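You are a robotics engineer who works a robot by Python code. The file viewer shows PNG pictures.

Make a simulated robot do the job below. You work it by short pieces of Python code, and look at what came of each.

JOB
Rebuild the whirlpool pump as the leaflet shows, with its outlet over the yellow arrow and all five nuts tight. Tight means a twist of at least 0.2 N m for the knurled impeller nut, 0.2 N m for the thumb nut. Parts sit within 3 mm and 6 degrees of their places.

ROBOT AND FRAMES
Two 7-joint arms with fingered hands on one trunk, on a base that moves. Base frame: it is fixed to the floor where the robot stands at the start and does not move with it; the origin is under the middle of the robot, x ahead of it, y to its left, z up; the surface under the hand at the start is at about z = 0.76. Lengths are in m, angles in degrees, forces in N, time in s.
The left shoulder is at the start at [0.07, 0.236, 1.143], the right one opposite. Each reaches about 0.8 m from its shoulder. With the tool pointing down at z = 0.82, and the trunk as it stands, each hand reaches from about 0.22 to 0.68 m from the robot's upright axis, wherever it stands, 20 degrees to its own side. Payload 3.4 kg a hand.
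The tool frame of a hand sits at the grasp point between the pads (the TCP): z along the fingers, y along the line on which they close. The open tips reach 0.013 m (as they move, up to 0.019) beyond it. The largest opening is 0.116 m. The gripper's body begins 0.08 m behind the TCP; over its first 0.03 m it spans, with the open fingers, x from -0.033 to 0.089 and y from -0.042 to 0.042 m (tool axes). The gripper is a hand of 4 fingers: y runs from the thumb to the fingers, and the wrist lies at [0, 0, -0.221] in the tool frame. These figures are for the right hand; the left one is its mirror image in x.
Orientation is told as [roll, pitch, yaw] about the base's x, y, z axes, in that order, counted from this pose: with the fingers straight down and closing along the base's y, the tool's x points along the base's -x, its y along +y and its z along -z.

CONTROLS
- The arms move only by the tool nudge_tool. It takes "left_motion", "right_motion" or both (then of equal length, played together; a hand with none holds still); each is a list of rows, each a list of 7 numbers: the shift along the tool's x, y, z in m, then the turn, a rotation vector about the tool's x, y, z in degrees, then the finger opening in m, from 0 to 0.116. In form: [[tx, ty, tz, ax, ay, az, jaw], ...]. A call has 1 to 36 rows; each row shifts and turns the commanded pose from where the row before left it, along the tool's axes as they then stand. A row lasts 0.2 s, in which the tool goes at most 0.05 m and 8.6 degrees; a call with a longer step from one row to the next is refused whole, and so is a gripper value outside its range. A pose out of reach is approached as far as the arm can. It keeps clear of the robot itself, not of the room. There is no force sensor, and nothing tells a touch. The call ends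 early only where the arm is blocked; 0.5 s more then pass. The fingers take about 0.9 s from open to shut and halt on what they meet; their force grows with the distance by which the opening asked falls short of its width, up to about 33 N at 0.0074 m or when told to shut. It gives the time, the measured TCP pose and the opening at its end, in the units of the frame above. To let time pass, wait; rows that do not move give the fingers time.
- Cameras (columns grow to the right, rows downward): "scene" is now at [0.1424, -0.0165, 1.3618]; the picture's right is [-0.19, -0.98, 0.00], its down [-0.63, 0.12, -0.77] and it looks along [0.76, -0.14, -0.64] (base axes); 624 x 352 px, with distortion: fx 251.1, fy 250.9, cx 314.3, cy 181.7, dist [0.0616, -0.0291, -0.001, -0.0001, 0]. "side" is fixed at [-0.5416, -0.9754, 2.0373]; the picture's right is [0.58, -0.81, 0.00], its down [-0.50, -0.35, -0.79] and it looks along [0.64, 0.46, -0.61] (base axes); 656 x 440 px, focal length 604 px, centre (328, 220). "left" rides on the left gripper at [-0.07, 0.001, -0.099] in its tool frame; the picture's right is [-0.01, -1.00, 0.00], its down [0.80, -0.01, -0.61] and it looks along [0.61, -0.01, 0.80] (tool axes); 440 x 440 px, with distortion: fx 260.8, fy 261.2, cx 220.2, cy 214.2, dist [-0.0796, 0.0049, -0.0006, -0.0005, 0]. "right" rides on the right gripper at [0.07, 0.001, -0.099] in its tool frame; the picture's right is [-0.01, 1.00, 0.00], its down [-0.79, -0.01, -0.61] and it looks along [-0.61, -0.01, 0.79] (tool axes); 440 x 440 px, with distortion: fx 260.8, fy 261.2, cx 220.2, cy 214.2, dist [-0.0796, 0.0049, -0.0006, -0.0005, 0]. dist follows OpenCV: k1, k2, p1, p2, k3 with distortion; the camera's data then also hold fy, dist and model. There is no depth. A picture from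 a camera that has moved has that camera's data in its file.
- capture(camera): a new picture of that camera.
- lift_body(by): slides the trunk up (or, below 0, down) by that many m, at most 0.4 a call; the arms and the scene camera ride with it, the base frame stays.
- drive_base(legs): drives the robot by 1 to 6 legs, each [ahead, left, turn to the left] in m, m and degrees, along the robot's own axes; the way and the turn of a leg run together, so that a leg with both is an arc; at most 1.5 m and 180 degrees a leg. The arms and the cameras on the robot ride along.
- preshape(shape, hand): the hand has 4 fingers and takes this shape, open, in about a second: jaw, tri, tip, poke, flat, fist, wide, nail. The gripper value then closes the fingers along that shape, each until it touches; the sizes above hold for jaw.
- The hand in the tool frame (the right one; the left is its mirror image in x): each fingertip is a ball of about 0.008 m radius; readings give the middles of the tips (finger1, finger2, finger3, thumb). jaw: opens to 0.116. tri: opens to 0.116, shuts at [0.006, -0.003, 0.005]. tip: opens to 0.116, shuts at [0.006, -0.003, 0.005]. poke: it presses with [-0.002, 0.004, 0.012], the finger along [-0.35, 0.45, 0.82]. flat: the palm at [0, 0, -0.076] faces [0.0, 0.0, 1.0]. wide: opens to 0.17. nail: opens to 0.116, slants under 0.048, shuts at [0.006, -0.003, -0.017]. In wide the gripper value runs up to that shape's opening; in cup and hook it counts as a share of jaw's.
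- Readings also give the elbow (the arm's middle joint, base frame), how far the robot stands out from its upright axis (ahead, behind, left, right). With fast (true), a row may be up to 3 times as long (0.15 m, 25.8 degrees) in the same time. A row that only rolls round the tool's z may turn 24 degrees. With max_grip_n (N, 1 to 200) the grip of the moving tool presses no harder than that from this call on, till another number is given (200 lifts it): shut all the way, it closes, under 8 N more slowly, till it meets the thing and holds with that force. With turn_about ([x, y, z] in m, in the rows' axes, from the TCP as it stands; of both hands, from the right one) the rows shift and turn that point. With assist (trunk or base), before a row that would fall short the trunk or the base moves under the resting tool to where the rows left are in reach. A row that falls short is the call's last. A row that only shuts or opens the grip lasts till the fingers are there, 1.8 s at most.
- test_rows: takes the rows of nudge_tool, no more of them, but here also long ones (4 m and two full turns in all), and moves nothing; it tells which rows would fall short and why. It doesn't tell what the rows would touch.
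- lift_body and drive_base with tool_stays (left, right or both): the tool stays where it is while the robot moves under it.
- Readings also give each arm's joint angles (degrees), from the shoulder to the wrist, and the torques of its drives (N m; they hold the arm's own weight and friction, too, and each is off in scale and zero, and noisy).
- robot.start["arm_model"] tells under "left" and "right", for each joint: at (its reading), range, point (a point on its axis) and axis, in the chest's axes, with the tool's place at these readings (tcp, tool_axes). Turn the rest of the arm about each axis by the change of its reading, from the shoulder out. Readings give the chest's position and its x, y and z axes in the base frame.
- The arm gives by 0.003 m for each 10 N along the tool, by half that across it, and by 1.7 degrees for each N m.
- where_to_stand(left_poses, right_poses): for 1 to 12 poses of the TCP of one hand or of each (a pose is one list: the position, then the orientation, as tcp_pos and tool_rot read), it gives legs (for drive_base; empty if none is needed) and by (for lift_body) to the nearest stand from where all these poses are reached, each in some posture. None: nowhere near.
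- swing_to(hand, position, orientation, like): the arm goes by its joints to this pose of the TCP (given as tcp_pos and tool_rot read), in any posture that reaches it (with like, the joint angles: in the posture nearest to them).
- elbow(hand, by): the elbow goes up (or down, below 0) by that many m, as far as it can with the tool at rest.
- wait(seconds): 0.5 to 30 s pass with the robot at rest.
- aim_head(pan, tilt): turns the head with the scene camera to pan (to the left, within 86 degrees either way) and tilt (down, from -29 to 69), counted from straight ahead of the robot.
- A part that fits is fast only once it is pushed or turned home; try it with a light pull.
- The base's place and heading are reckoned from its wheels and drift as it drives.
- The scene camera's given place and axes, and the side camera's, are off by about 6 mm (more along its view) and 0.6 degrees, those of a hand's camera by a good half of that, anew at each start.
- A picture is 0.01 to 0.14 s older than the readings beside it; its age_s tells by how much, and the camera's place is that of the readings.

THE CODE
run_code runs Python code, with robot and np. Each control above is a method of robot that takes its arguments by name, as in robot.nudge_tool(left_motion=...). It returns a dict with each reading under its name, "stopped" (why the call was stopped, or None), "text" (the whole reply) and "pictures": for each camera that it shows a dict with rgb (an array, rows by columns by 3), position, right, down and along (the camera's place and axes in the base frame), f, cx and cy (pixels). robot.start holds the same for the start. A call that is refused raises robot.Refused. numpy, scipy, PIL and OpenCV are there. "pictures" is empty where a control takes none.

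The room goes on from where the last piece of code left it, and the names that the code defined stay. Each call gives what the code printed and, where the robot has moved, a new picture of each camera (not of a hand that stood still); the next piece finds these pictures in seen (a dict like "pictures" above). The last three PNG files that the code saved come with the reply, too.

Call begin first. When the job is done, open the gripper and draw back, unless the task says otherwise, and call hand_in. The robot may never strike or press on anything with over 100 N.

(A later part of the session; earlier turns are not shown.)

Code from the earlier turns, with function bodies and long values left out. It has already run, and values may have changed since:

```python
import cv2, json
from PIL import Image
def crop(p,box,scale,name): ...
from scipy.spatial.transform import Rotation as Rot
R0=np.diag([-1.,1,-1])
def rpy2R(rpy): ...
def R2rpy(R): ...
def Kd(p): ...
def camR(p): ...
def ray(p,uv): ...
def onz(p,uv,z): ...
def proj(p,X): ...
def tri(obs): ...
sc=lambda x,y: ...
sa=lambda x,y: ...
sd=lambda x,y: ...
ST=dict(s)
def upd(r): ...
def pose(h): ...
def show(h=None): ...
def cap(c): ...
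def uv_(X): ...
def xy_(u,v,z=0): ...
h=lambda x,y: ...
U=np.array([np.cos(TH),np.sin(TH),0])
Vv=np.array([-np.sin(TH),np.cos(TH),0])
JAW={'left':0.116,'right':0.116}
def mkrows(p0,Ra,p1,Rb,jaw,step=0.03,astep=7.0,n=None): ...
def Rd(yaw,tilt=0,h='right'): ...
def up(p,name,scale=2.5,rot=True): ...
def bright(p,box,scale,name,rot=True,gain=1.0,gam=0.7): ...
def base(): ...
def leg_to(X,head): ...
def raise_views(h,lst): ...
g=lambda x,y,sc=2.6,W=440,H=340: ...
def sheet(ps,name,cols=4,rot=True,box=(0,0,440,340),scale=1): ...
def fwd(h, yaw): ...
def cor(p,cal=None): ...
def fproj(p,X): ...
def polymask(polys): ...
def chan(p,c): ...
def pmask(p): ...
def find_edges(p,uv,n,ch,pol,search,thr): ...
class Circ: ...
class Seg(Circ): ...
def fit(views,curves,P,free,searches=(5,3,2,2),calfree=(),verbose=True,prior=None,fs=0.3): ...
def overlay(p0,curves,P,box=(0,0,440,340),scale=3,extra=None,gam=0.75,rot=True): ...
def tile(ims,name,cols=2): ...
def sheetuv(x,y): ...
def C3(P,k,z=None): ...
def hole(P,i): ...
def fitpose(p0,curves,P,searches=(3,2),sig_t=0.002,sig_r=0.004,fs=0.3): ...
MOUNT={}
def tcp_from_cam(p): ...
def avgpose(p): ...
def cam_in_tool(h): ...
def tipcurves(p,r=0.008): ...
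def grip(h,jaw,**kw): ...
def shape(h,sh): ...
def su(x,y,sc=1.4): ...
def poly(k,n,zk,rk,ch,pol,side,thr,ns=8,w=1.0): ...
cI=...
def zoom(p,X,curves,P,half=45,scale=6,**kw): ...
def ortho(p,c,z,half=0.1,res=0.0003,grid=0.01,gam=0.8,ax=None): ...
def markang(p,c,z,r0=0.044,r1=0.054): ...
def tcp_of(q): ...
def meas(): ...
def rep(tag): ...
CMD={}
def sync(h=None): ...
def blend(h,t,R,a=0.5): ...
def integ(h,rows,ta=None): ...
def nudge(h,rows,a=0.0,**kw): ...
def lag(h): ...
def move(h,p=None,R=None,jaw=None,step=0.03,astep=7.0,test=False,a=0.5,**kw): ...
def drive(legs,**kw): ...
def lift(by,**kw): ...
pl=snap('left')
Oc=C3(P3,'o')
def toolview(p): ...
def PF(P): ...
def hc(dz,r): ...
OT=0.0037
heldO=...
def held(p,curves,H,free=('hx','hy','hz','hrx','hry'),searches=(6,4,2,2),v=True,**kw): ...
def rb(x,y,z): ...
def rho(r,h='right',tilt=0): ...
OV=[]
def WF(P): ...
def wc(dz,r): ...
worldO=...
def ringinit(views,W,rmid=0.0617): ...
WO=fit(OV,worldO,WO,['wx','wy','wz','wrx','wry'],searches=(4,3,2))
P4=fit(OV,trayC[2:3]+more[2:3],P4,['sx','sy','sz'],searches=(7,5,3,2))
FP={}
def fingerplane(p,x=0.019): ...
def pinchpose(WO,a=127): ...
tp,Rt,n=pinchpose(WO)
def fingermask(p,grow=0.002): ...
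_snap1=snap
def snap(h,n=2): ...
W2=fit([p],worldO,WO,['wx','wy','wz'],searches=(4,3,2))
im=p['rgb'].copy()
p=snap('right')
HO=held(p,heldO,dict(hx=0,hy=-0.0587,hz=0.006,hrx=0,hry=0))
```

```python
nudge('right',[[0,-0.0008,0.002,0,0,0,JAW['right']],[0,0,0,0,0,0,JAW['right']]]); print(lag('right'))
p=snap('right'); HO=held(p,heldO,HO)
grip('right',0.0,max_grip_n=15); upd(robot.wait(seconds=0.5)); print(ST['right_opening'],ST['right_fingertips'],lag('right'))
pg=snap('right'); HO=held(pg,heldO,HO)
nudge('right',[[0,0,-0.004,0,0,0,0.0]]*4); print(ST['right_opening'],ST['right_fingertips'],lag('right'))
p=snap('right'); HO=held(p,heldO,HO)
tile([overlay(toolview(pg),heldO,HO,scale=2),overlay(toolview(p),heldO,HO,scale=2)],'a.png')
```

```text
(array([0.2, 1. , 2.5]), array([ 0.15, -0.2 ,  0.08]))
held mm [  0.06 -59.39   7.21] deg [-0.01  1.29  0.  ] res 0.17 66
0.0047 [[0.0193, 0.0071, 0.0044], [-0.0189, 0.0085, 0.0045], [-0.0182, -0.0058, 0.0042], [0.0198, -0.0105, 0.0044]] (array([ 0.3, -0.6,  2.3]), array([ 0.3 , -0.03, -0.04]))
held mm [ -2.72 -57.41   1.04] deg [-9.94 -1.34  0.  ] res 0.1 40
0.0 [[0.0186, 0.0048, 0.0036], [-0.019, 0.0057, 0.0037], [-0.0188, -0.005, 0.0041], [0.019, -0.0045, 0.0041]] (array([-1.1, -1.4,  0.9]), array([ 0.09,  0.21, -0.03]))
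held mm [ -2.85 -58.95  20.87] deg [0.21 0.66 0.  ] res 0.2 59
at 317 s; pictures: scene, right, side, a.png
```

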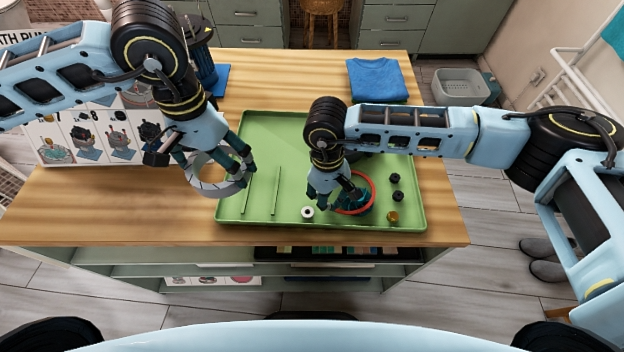

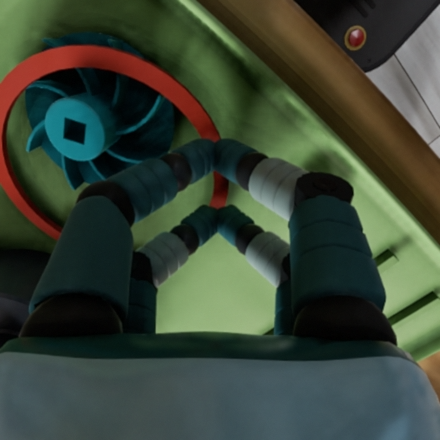

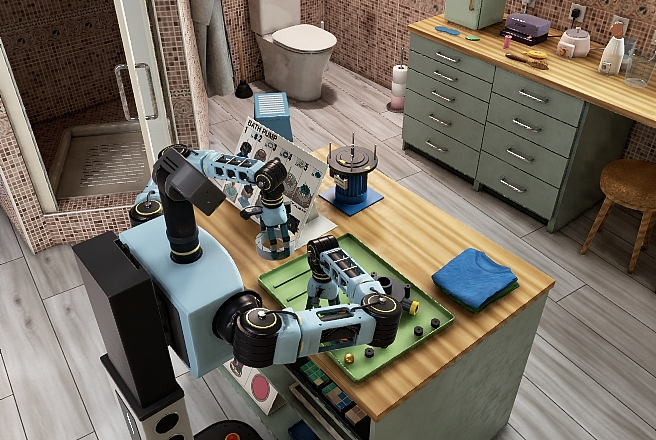

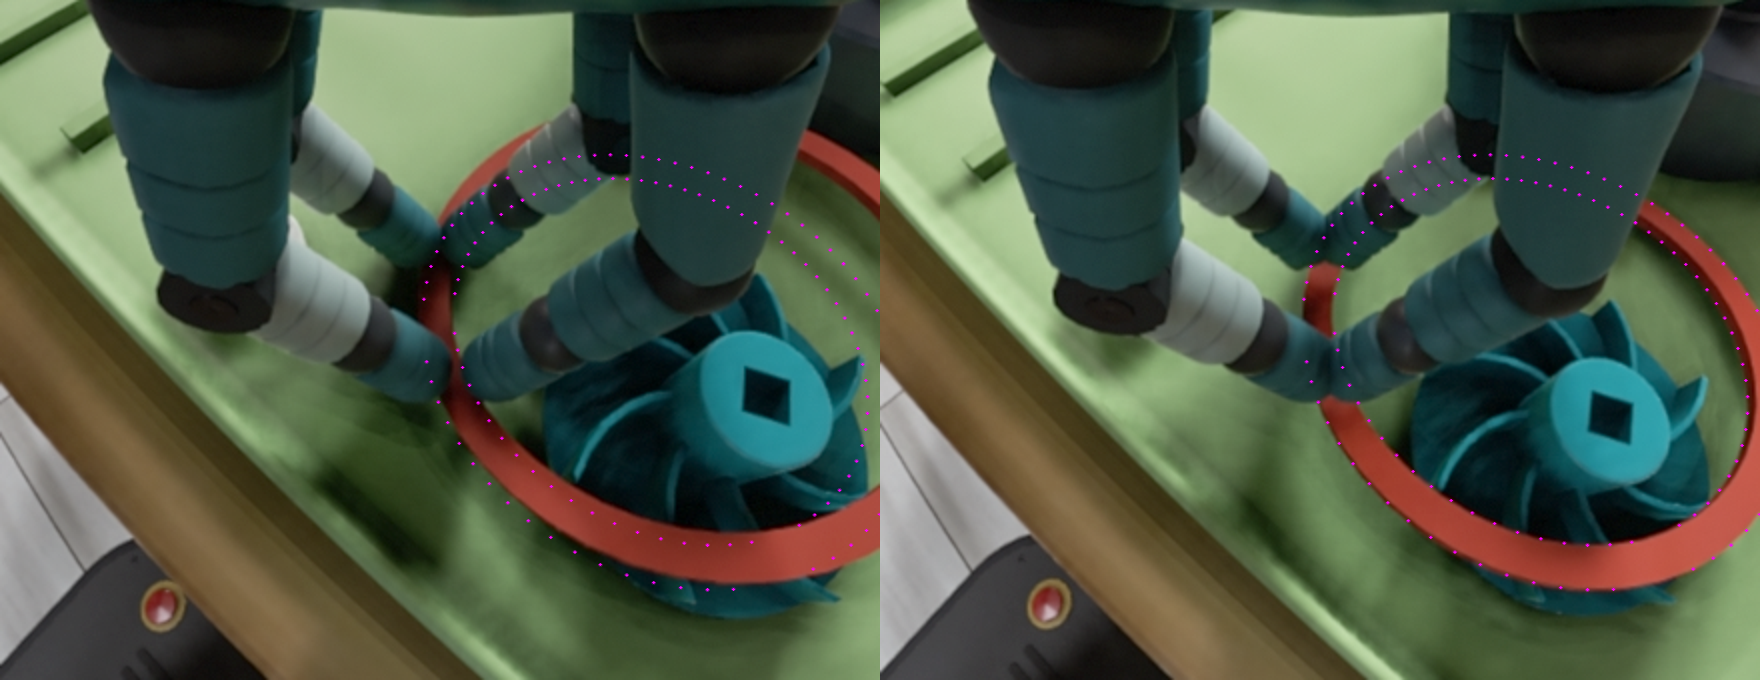

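```python
grip('right',0.03)
c,R=WF(WO)
move('right',c+[0,0,0.09],Rd(25),step=0.015); grip('right',0.116)
DH=0.032
heldD=[Circ(hc(DH,0.0558),'rgb',0,'far',thr=3),Circ(hc(DH,0.0426),'rgb',0,'near',thr=3),Circ(hc(0,0.0426),'rgb',0,'far',thr=3),Circ(hc(DH,0.0426),'lum',1,'far',thr=3)]
for q in (pl,snap('left')):
    q['mask']=fingermask(q); HD=held(q,heldD,dict(hx=0,hy=0,hz=0.026,hrx=0,hry=0))
OV=[snap('right')]
move('right',c+[0,0,0.09],Rd(115)); OV.append(snap('right'))
WO=ringinit(OV,WO); WO=fit(OV,worldO,WO,['wx','wy','wz','wrx','wry'],searches=(4,3,2))
P4=fit(OV,cI[:1]+cI[2:],P4,['ix','iy','iz','ia'],searches=(7,5,3,2))
c,R=WF(WO); print(uv_(c),np.degrees(np.arccos(R[2,2])),uv_(C3(P4,'i')))
tile([ortho(OV[0],c,0.780,0.1,0.00025),ortho(OV[1],c,0.780,0.1,0.00025)],'a.png')
```

```text
held mm [-0.65 -0.29 24.96] deg [-0.05 -0.01  0.  ] res 0.4 119
held mm [-0.1  -0.14 24.91] deg [0.16 0.55 0.  ] res 0.55 124
n 258 med 0.236 per view [0.26, 0.2]
{'wx': 0.4167, 'wy': -0.3437, 'wz': 0.7756, 'wrx': -0.0681, 'wry': 0.111}
n 115 med 0.154 per view [0.2, 0.11]
{'ix': 0.3885, 'iy': -0.358, 'iz': 0.7946, 'ia': 0.0373}
[ 0.4915 -0.2242  0.7756] 7.462844614395471 [ 0.4679 -0.2453  0.7946]
at 325 s; pictures: scene, right, side, a.png
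```

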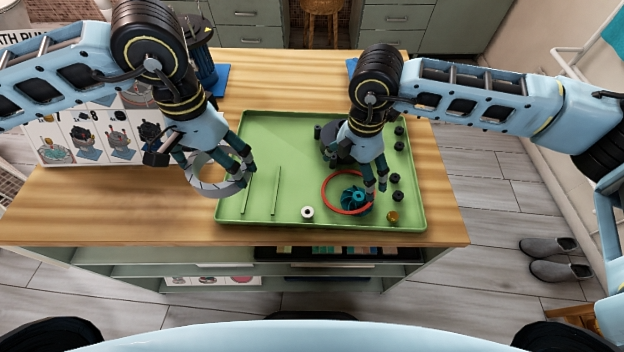

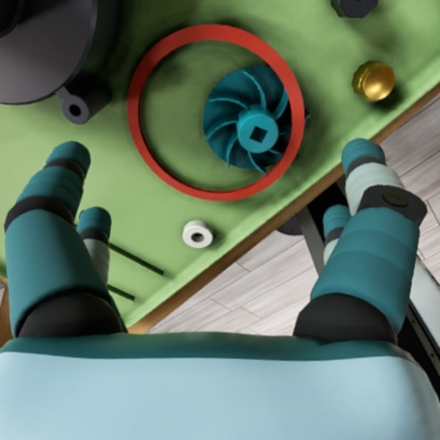

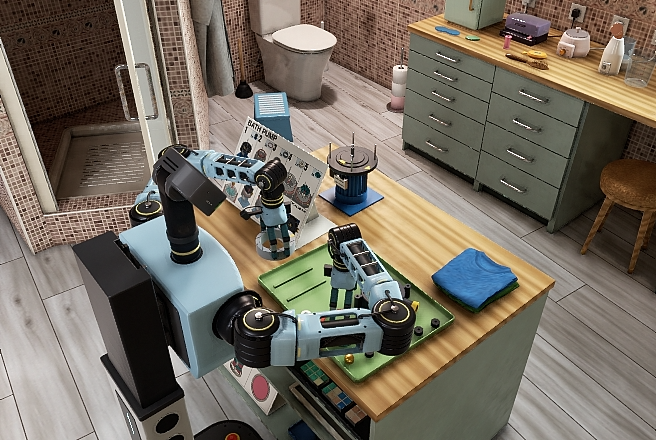

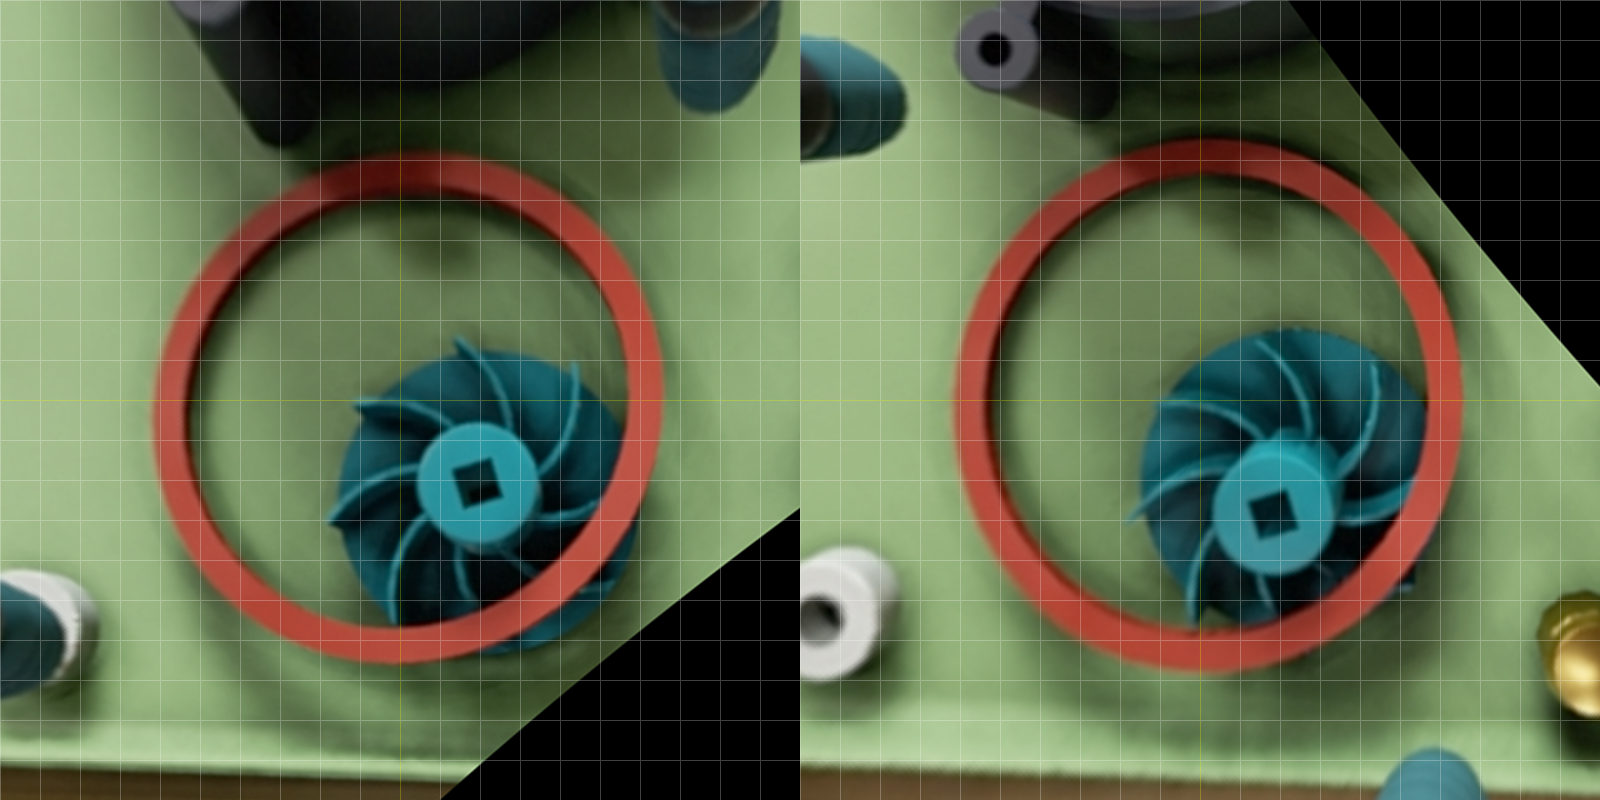

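```python
c,R=WF(WO); n=R[:,2]+np.array([0,0,1.]); n/=np.linalg.norm(n)
e=np.cos(np.radians(140))*U+np.sin(np.radians(140))*Vv; e-=n*(e@n); e/=np.linalg.norm(e)
Rt=np.array([np.cross(e,-n),e,-n]).T; print(R2rpy(Rt))
tips=np.array([[sx*0.019,sy*0.0474,0.005] for sx in(1,-1) for sy in(1,-1)])@Rt.T
tp=c+R[:,2]*OT/2; tp=tp+n*((0.7727-(tp+tips)[:,2].min())); print(tp,(tp+tips)[:,2])
grip('right',0.066)
move('right',tp+n*0.05,Rt); move('right',tp+n*0.02,Rt,step=0.008)
def part_in_tool(h,c,R,t=None,Rt=None):
    if t is None: t,Rt=pose(h)
    Rl=R0@Rt.T@R; ez=Rl[:,2]; ax=np.cross([0,0,1],ez); ang=np.arcsin(np.linalg.norm(ax)); rv=ax/(np.linalg.norm(ax)+1e-12)*ang
    Rz=Rot.from_rotvec(rv).as_matrix().T@Rl; o=Rt.T@(c-t)
    return dict(hx=o[0],hy=o[1],hz=o[2],hrx=rv[0],hry=rv[1],hrz=np.arctan2(Rz[1,0],Rz[0,0]))
p=snap('right'); HO=held(p,heldO,part_in_tool('right',c,R)); print(part_in_tool('right',c,R,tp,Rt))
move('right',tp,Rt,step=0.004); print(lag('right'))
p=snap('right'); HO=held(p,heldO,part_in_tool('right',c,R)); print(p['tips'])
Image.fromarray(overlay(toolview(p),heldO,HO)).save('a.png')
```

```text
[ 0.2257  3.7246 35.    ]
[ 0.417  -0.3436  0.7791] [0.7755 0.7752 0.7731 0.7727]
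held mm [-0.16 -1.6  21.69] deg [  0.32   2.   -34.59] res 0.18 61
{'hx': np.float64(0.00012017730088162956), 'hy': np.float64(7.273707476345456e-06), 'hz': np.float64(0.0034866973881030835), 'hrx': np.float64(0.003934514453026573), 'hry': np.float64(0.06500664603023781), 'hrz': np.float64(-0.6107371280059687)}
(array([ 0.1, -0.5,  0.3]), array([ 0.15, -0.15, -0.15]))
held mm [-1.26  0.9   4.3 ] deg [ -0.14   4.14 -34.7 ] res 0.14 58
[[ 0.0191  0.0405  0.0061]
 [-0.0195  0.0409  0.005 ]
 [-0.0188 -0.041   0.0051]
 [ 0.0187 -0.0414  0.0045]]
at 333 s; pictures: scene, right, side, a.png
```

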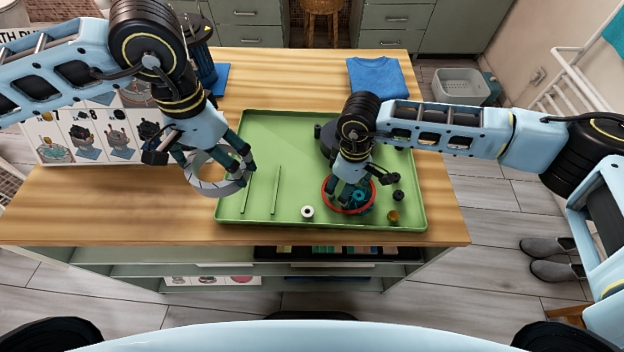

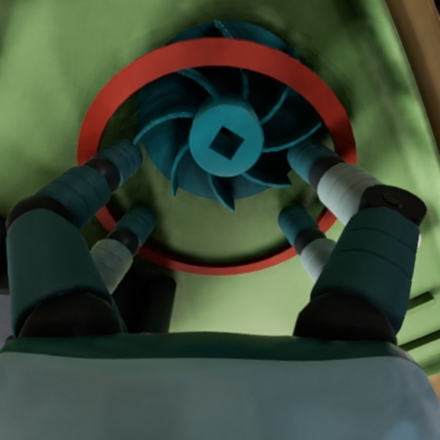

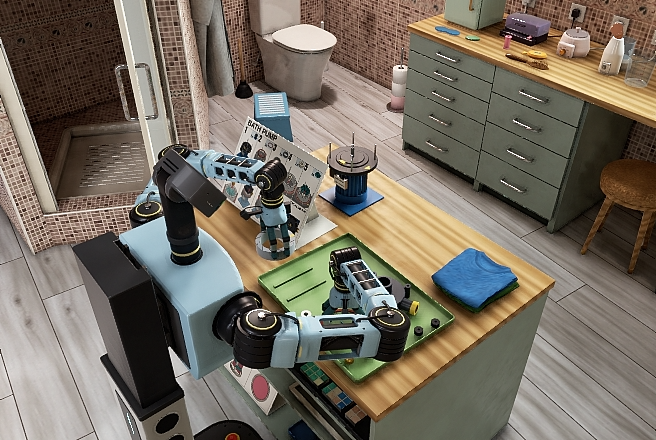

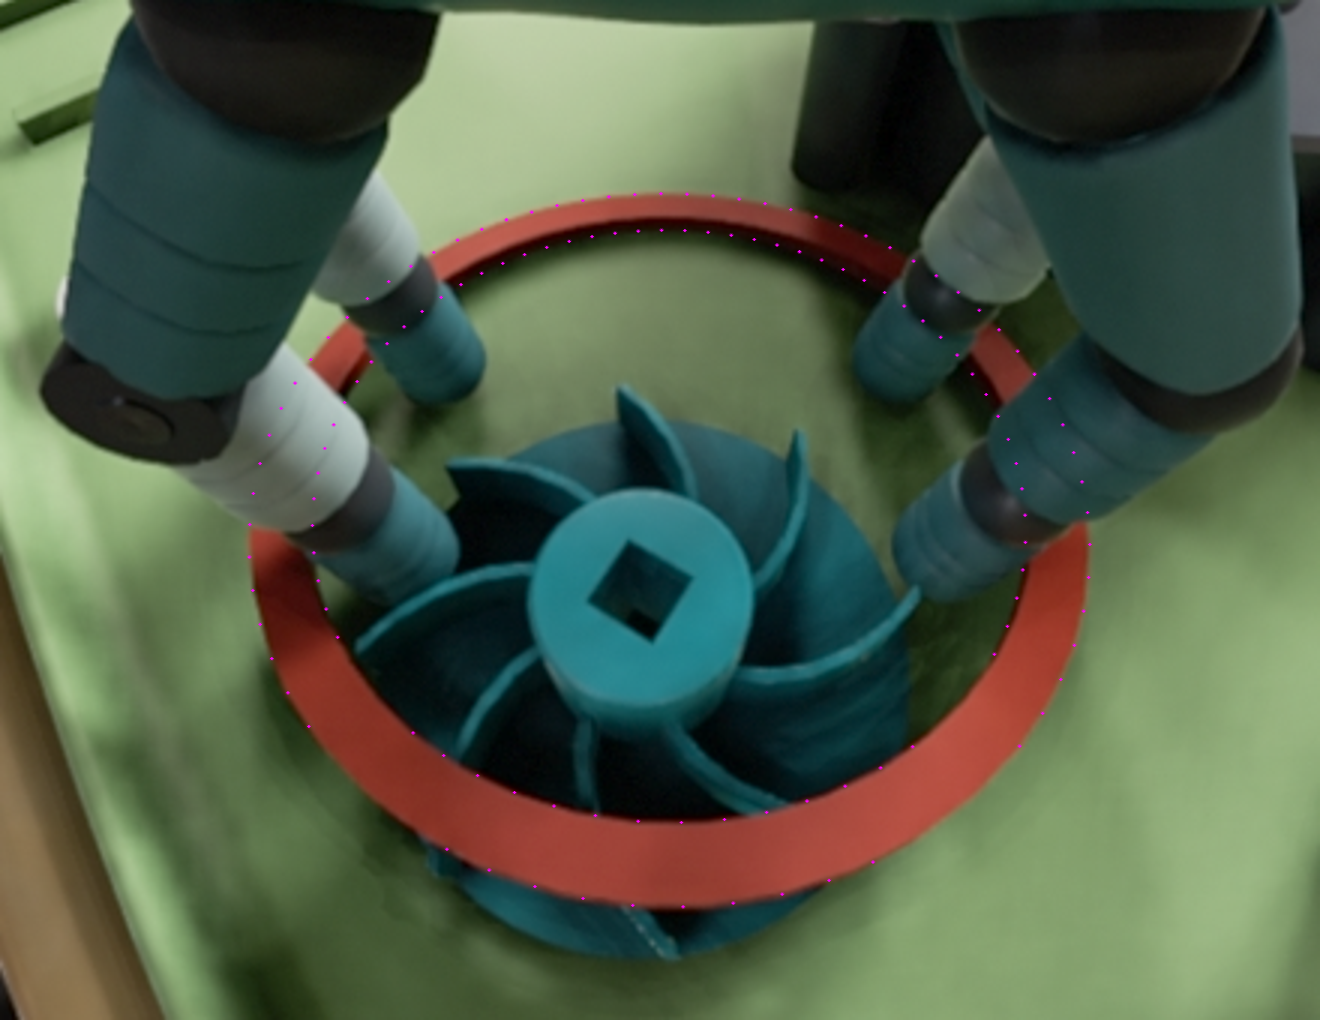

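```python
nudge('right',[[0,0,0.0008,0,0,0,0.066],[0,0,0,0,0,0,0.066]])
grip('right',0.086); upd(robot.wait(seconds=0.5)); print(ST['right_opening'],ST['right_fingertips'],lag('right'))
p=snap('right'); HO=held(p,heldO,HO)
nudge('right',[[0,0,-0.002,0,0,0,0.086]]*4); print(ST['right_opening'],ST['right_fingertips'],lag('right'))
p2=snap('right'); HO=held(p2,heldO,HO)
tile([overlay(toolview(p),heldO,HO,scale=2),overlay(toolview(p2),heldO,HO,scale=2)],'a.png')
```

```text
0.0806 [[0.0193, 0.0456, 0.0055], [-0.0193, 0.0443, 0.0046], [-0.019, -0.0468, 0.0047], [0.0177, -0.0462, 0.0055]] (array([0.1, 0.4, 1.7]), array([ 0.09, -0.07, -0.15]))
held mm [ 0.06 -0.91  4.1 ] deg [ -0.     3.76 -34.7 ] res 0.14 62
0.0807 [[0.0188, 0.0444, 0.0047], [-0.0185, 0.0441, 0.0047], [-0.019, -0.0468, 0.0047], [0.0182, -0.0488, 0.0052]] (array([-1. , -1. , -1.1]), array([0.  , 0.23, 0.44]))
held mm [ 0.06 -1.22  4.08] deg [ -0.03   3.45 -34.7 ] res 0.21 75
at 342 s; pictures: scene, right, side, a.png
```

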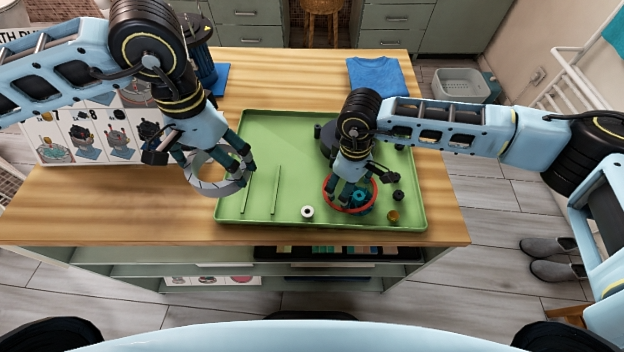

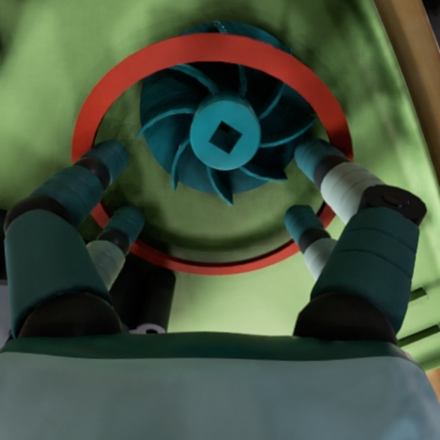

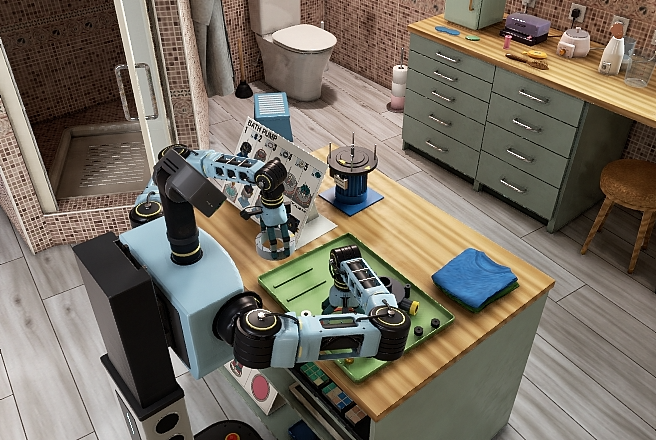

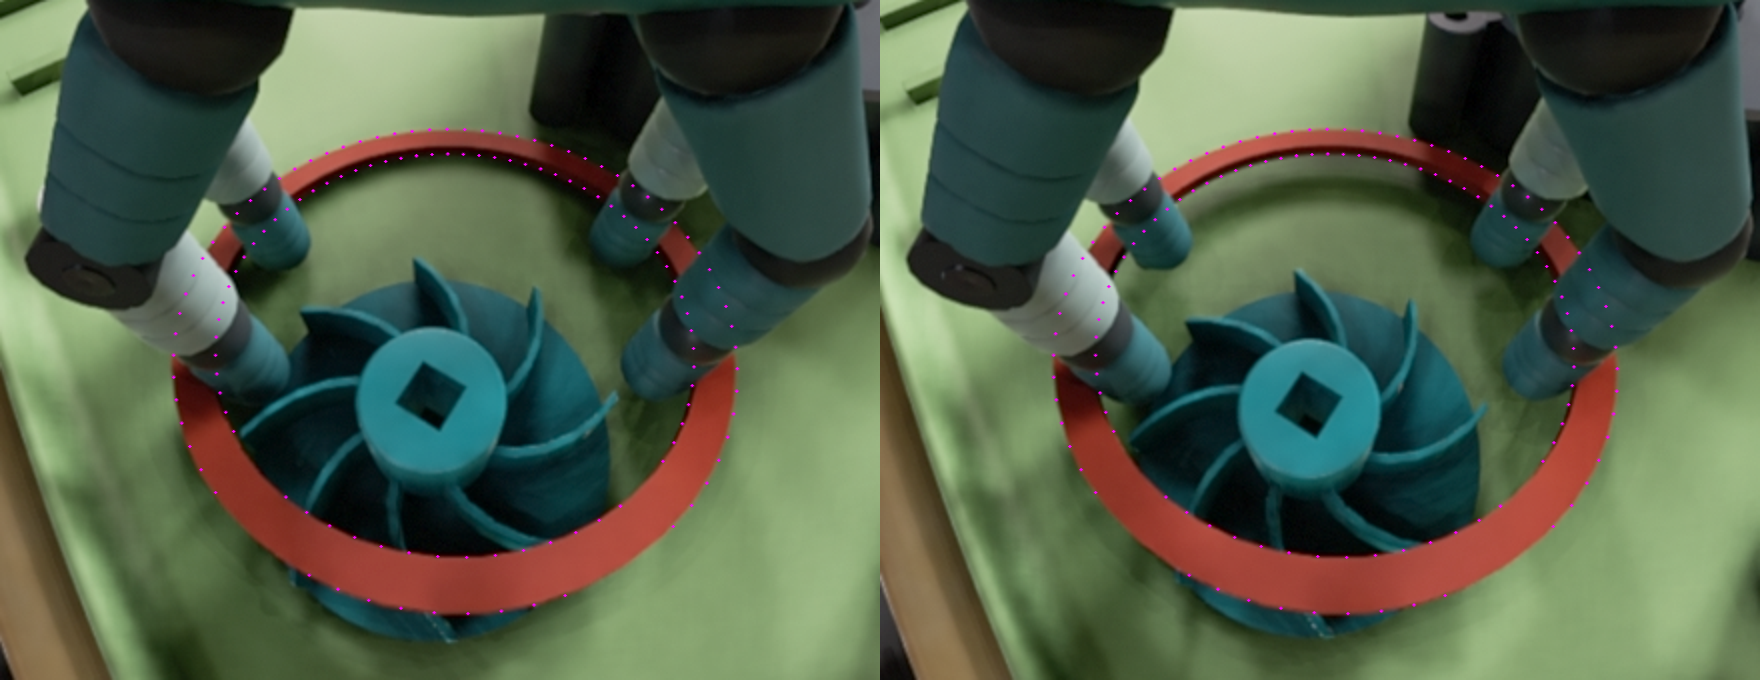

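```python
def chk(h,curves,H,tol=0.003,**kw):
    H2=held(snap(h,1),curves,H,**kw)
    assert len(np.concatenate(fit.r))>30 and abs(H2['hz']-H['hz'])<tol,'grip changed'
    return H2
t,Rn=CMD['right']
move('right',[t[0],t[1],0.815],step=0.005); HO=chk('right',heldO,HO)
move('right',xy_(0.485,-0.15,0.815),Rd(20),step=0.012,astep=3); HO=chk('right',heldO,HO)
move('right',[Oc[0],Oc[1],0.80],Rd(5),step=0.015,astep=3); HO=chk('right',heldO,HO)
print(ST['right_opening'],ST['right_fingertips'])
for k in range(3):
    rows=[]
    for j in range(4): rows+=[[0.008,0,0,0,0,-5,0.086]]*2+[[-0.008,0,0,0,0,0,0.086]]*4+[[0.008,0,0,0,0,5,0.086]]*2
    nudge('right',rows); move('right',[Oc[0],Oc[1],0.80],Rd(5)); HO=chk('right',heldO,HO)
print(ST['right_opening'],ST['right_fingertips'])
```

```text
held mm [ 0.05 -1.32  4.23] deg [ -0.14   3.11 -34.7 ] res 0.25 76
held mm [ 0.16 -1.35  4.16] deg [  0.04   2.64 -34.7 ] res 0.29 77
move err right [-0.0116 -0.0311  0.003 ] 3.8
held mm [ 0.14 -1.3   4.51] deg [ -0.1    2.61 -34.7 ] res 0.2 77
0.0808 [[0.0188, 0.0444, 0.0047], [-0.0185, 0.0441, 0.0047], [-0.019, -0.0468, 0.0047], [0.0188, -0.0478, 0.0043]]
move err right [-0.0033 -0.0258  0.0028] 2.0
held mm [ 0.14 -1.29  4.51] deg [ -0.13   2.58 -34.7 ] res 0.2 76
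move err right [-0.0013 -0.0247  0.0005] 2.9
held mm [ 0.14 -1.3   4.51] deg [ -0.1    2.53 -34.7 ] res 0.2 76
move err right [ 0.0002 -0.0232 -0.0019] 2.3
held mm [ 0.13 -1.3   4.5 ] deg [ -0.11   2.52 -34.7 ] res 0.22 76
0.0808 [[0.0188, 0.0444, 0.0047], [-0.0185, 0.0441, 0.0047], [-0.019, -0.0468, 0.0047], [0.0188, -0.0478, 0.0043]]
at 353 s; pictures: scene, right, left, side
```

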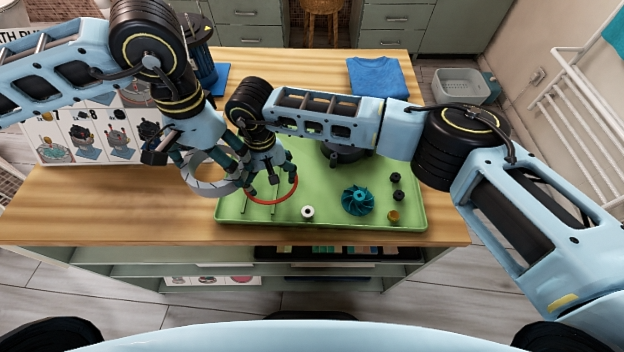

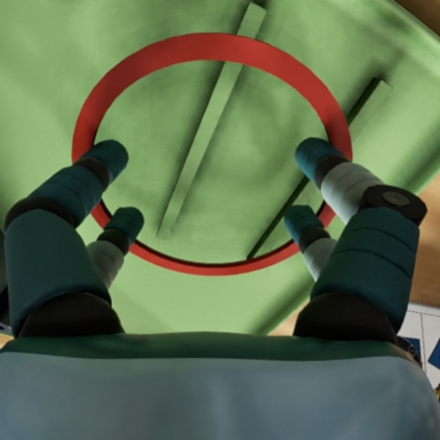

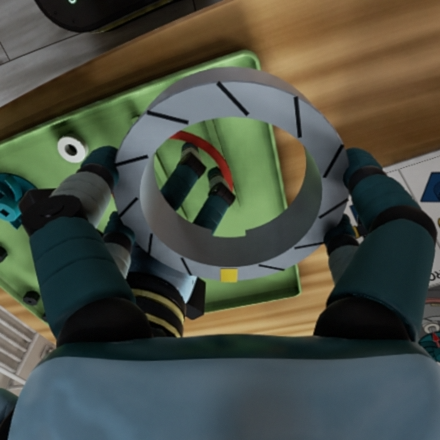

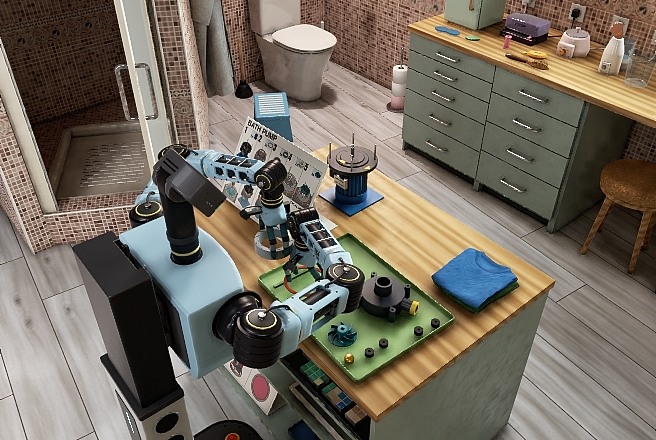

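```python
print(lag('left'),lag('right'),ST['left_joint torques'],ST['right_joint torques'],ST['left_fingertips'])
t,Rn=pose('right')
move('right',t-0.06*Vv+[0,0,0.012],Rd(10),step=0.02,a=0); print(lag('right'),lag('left')); sync('right')
HO=chk('right',heldO,HO)
q=snap('left'); HD=held(q,heldD,HD); print(ST['left_opening'],ST['left_fingertips'])
show()
Image.fromarray(overlay(toolview(q),heldD,HD)).save('a.png')
```

```text
(array([ 0.1,  4.5, -1.9]), array([0.78, 0.07, 0.9 ])) (array([  0.1, -11.6,  -1. ]), array([0.4 , 0.04, 1.1 ])) [10.28, -4.72, 7.7, 1.74, 0.79, -3.48, -0.44] [13.22, -8.35, 6.44, 2.3, 0.63, -1.47, -0.02] [[-0.019, 0.0553, 0.0053], [0.0196, 0.0559, 0.0061], [0.019, -0.0599, 0.004], [-0.0191, -0.0597, 0.0041]]
move err right [-0.0006 -0.0091  0.0049] 2.3
(array([-0.6, -9.1,  4.9]), array([-2.16,  0.11,  0.91])) (array([ 0.6,  1.3, -1.3]), array([-0.14, -0.02,  0.1 ]))
held mm [ 0.19 -1.4   4.53] deg [ -0.11   2.35 -34.7 ] res 0.24 76
held mm [ 1.28 -0.89 26.6 ] deg [-0.5   1.63  0.  ] res 0.38 127
0.1021 [[-0.0186, 0.0581, 0.0044], [0.0193, 0.0582, 0.0053], [0.0191, -0.058, 0.005], [-0.0183, -0.0586, 0.0051]]
left [0.448, -0.0817, 0.9298] [0.2, 0.1, 145.1] open 0.1021 wide q [88.8, 54.5, -80.0, 123.1, -85.7, 97.8, 139.3]
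right [0.4634, -0.2305, 0.815] [-2.1, 0.5, 10.9] open 0.0808 jaw q [79.7, 8.2, -90.5, 84.1, -101.1, 88.8, 140.1]
base [0.0265, -0.1493, -15.2] chest z 1.1075 t 354.6
at 355 s; pictures: scene, right, left, side, a.png
```

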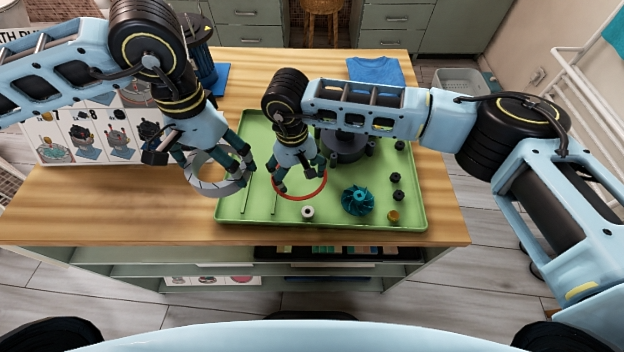

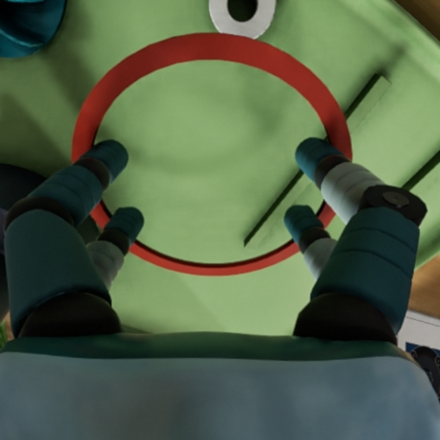

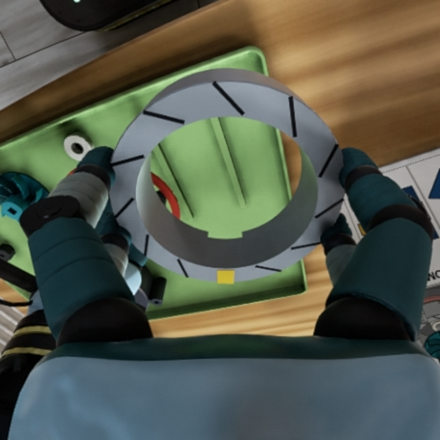

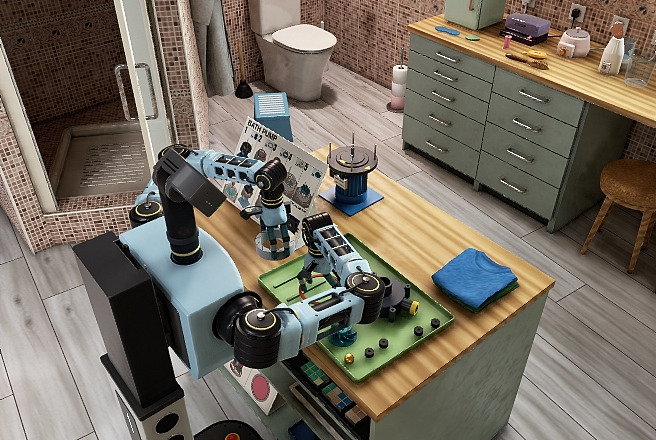

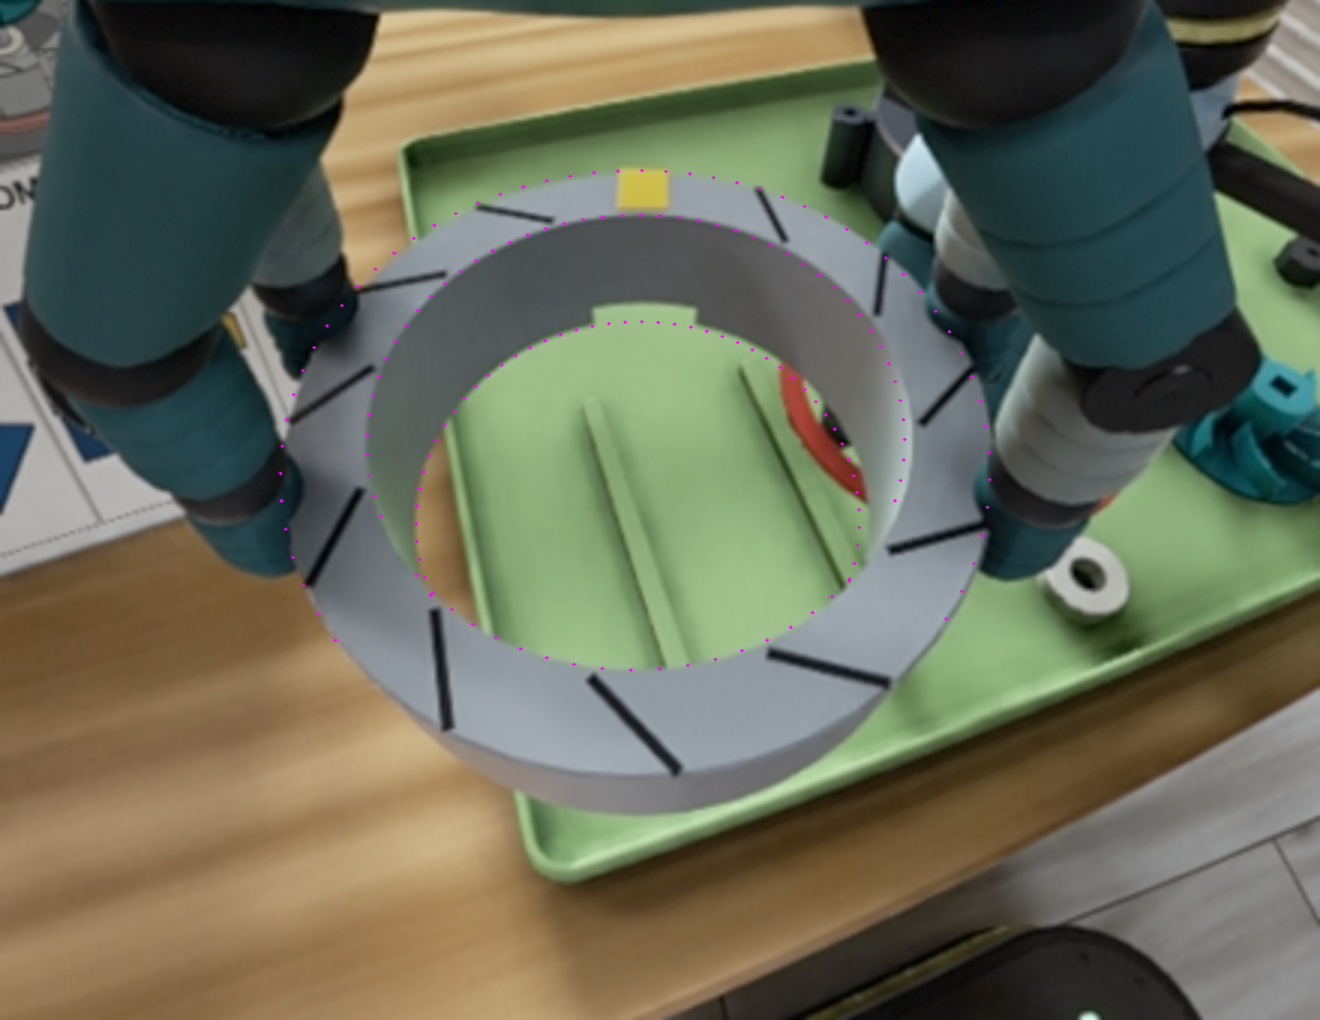

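```python
def handgap(h,p0,R0_,p1,R1):
    o='left' if h=='right' else 'right'; to,Ro=pose(o)
    B=np.array([to+Ro@[0,0,z] for z in np.linspace(0.01,-0.25,6)]); m=9
    for f in np.linspace(0,1,12):
        p=p0+f*(np.array(p1)-p0); R=R0_ if f<0.5 else R1
        A=np.array([p+R@[0,0,z] for z in np.linspace(0.01,-0.25,6)])
        m=min(m,np.linalg.norm(A[:,None]-B[None],axis=2).min()) if f>0 else m
    return m
def move(h,p=None,R=None,jaw=None,step=0.03,astep=7.0,test=False,a=0.5,gap=0.21,tol=0.008,**kw):
    p0,Ra=CMD[h]
    if p is None:p=p0
    if R is None:R=Ra
    R=np.array(R,float); p=np.array(p,float)
    if R.shape==(3,):R=rpy2R(R)
    rows=mkrows(p0,Ra,p,R,JAW[h] if jaw is None else jaw,step,astep)
    g=handgap(h,p0,Ra,p,R)
    if test: return robot.test_rows(**{h+'_motion':rows})['text'].split('\n')[0]+' gap %.3f'%g
    assert g>=min(gap,handgap(h,p0,Ra,p0,Ra)-0.001),'hands too close %.3f'%g
    r=nudge(h,rows,**kw)
    p1,Rb=pose(h); e=p1-p; ea=np.degrees(np.linalg.norm(Rot.from_matrix(R.T@Rb).as_rotvec()))
    if np.linalg.norm(e)>0.004 or ea>1.0: print('move err',h,e,round(ea,1))
    assert np.linalg.norm(e)<tol and not r.get('stopped'),'move fell short'
    if a: blend(h,p1,Rb,a)
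    return r
move('right',xy_(0.47,-0.17,0.88),Rd(10),step=0.012,astep=3); HO=chk('right',heldO,HO)
move('right',rb(0.39,-0.16,0.92),rho(25),step=0.015,astep=3); HO=chk('right',heldO,HO)
lift(0.17); HO=chk('right',heldO,HO)
show()
```

```text
held mm [ 0.11 -1.34  4.66] deg [ -0.4    2.07 -34.7 ] res 0.21 75
held mm [ 0.1  -1.39  4.75] deg [ -0.27   1.71 -34.7 ] res 0.2 74
held mm [ 0.11 -1.37  4.72] deg [ -0.34   1.74 -34.7 ] res 0.18 73
left [0.4476, -0.0826, 1.0997] [0.1, 0.0, 145.1] open 0.1023 wide q [88.3, 54.5, -79.8, 123.1, -86.1, 97.8, 139.2]
right [0.3587, -0.4058, 1.0863] [0.1, 0.0, 9.9] open 0.0807 jaw q [85.7, 52.7, -79.7, 123.1, -88.4, 97.1, 135.2]
base [0.0265, -0.1493, -15.2] chest z 1.2799 t 362.5
at 363 s; pictures: scene, right, left, side
```

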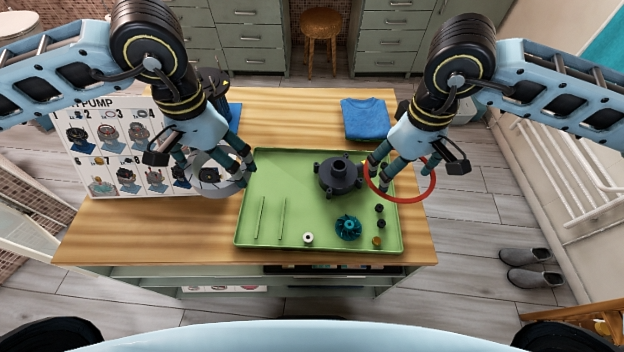

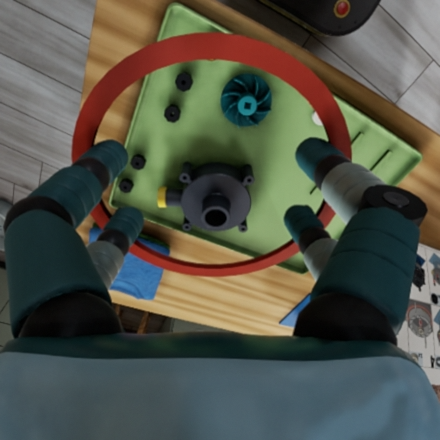

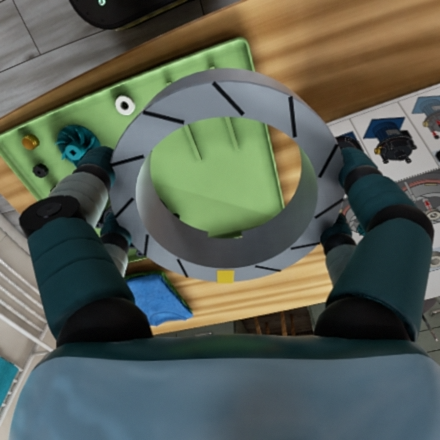

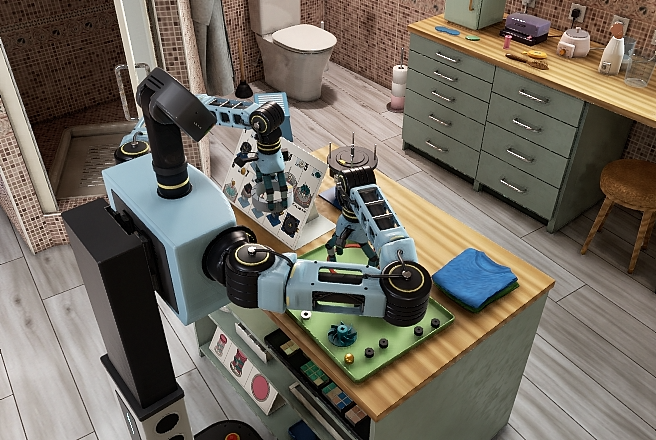

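```python
def where(): b,hd=base(); q=uv_(b); print('at u,v,head',round(q[0],3),round(q[1],3),round((hd+15)%360,1),'t',ST['time_s'])
def go(u,v,head):
    # one leg (an arc if it turns) to a place in table coordinates
    dx,dy,da=leg_to(xy_(u,v),head-15); a=np.radians(da)
    if abs(a)>1e-3:
        M=np.array([[np.sin(a),np.cos(a)-1],[1-np.cos(a),np.sin(a)]])/a; dx,dy=np.linalg.solve(M,[dx,dy])
    r=drive([[dx,dy,da]]); where(); assert not r.get('stopped'); return r
go(0.03,-0.475,0); HO=chk('right',heldO,HO)
go(0.13,-0.715,45); HO=chk('right',heldO,HO)
```

```text
at u,v,head 0.028 -0.486 0.0 t 375.2
held mm [ 0.11 -1.49  4.67] deg [ -0.1    1.56 -34.7 ] res 0.23 72
at u,v,head 0.131 -0.722 45.1 t 385.7
held mm [ 0.04 -1.55  4.7 ] deg [ -0.54   1.83 -34.7 ] res 0.13 76
at 386 s; pictures: scene, right, left, side
```

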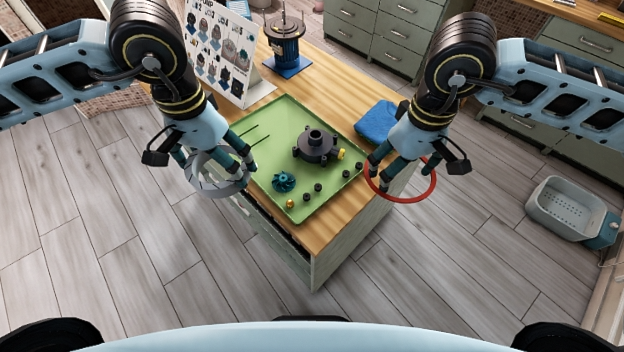

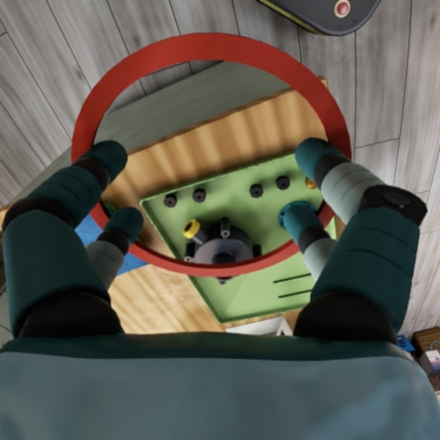

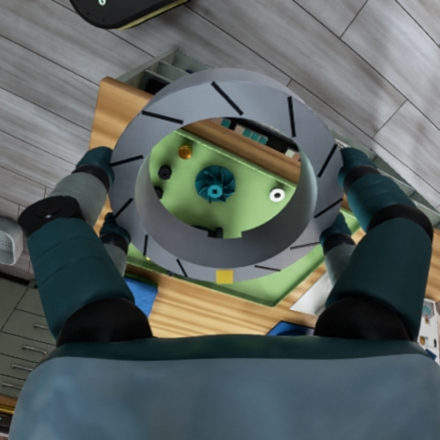

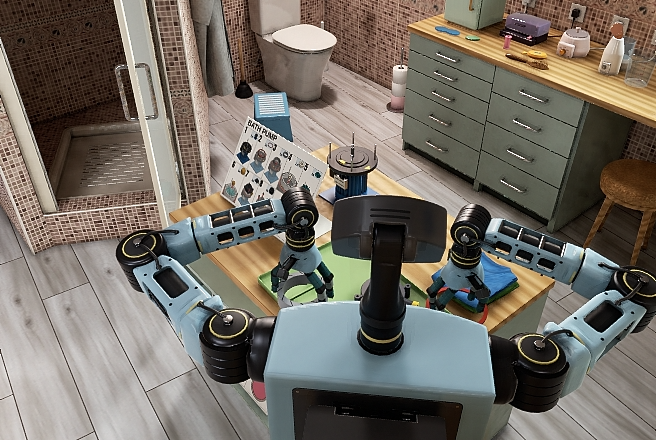

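```python
print('corner',uv_(onz(seen['scene'],(312,257),0.76)))
go(0.37,-0.815,90); HO=chk('right',heldO,HO)
go(1.10,-0.815,90); HO=chk('right',heldO,HO)
```

```text
corner [ 0.3489 -0.4905  0.76  ]
at u,v,head 0.377 -0.817 92.0 t 396.9
held mm [ 0.08 -2.02  4.63] deg [ -0.57   1.76 -34.7 ] res 0.18 75
at u,v,head 1.117 -0.827 88.7 t 401.9
held mm [ 0.12 -2.13  4.65] deg [ -0.38   1.55 -34.7 ] res 0.14 75
at 402 s; pictures: scene, right, left, side
```

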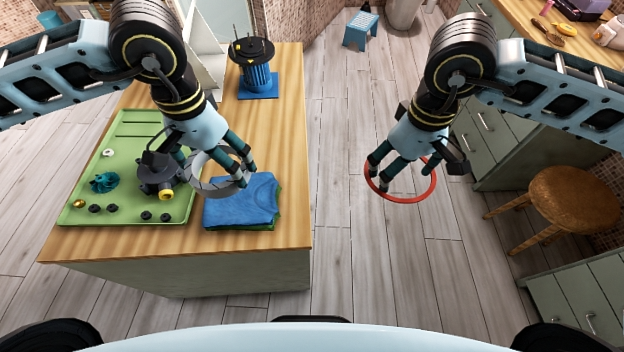

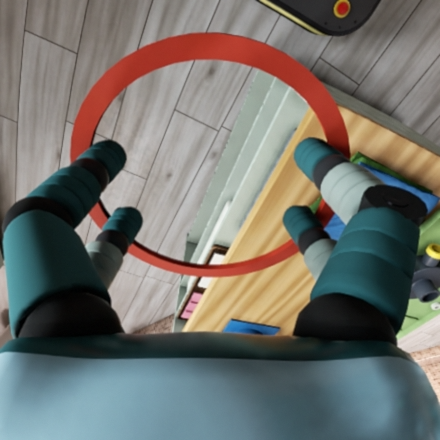

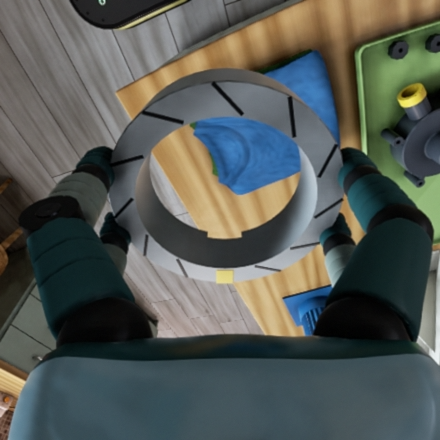

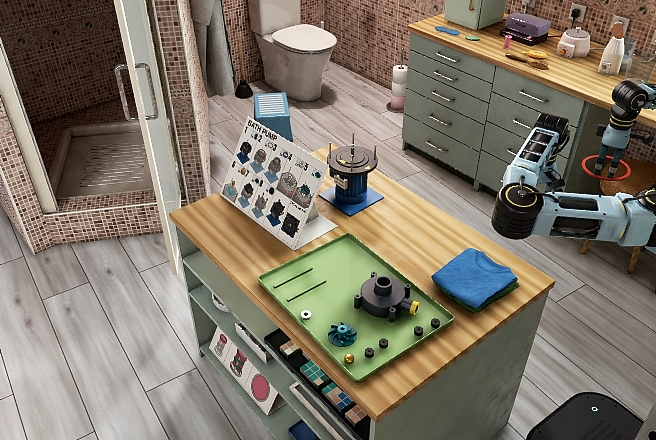

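```python
P=seen['scene']
print('corner',uv_(onz(P,(312,246),0.76)),uv_(onz(P,(38,261),0.76)),uv_(onz(P,(303,42),0.76)),'stool',uv_(onz(P,(485,217),0)),uv_(onz(P,(511,253),0)),'motor',uv_(onz(P,(252,49),0.925)))
go(1.36,-0.72,135); HO=chk('right',heldO,HO)
go(1.46,-0.48,180); HO=chk('right',heldO,HO)
go(1.46,0.27,180); HO=chk('right',heldO,HO)
```

```text
corner [ 1.1163 -0.4746  0.76  ] [ 0.3722 -0.4955  0.76  ] [1.0896 0.5615 0.76  ] stool [ 2.194  -0.0679  0.    ] [ 2.2546 -0.2923  0.    ] motor [0.9069 0.2256 0.925 ]
at u,v,head 1.367 -0.721 134.0 t 410.6
held mm [ 0.11 -2.07  4.78] deg [ -0.37   1.76 -34.7 ] res 0.12 73
at u,v,head 1.456 -0.472 182.2 t 414.2
held mm [ 0.03 -2.17  4.95] deg [ -0.33   1.49 -34.7 ] res 0.14 75
at u,v,head 1.462 0.308 179.7 t 419.3
held mm [-0.06 -2.16  5.06] deg [ -0.33   1.17 -34.7 ] res 0.29 73
at 419 s; pictures: scene, right, left, side
```

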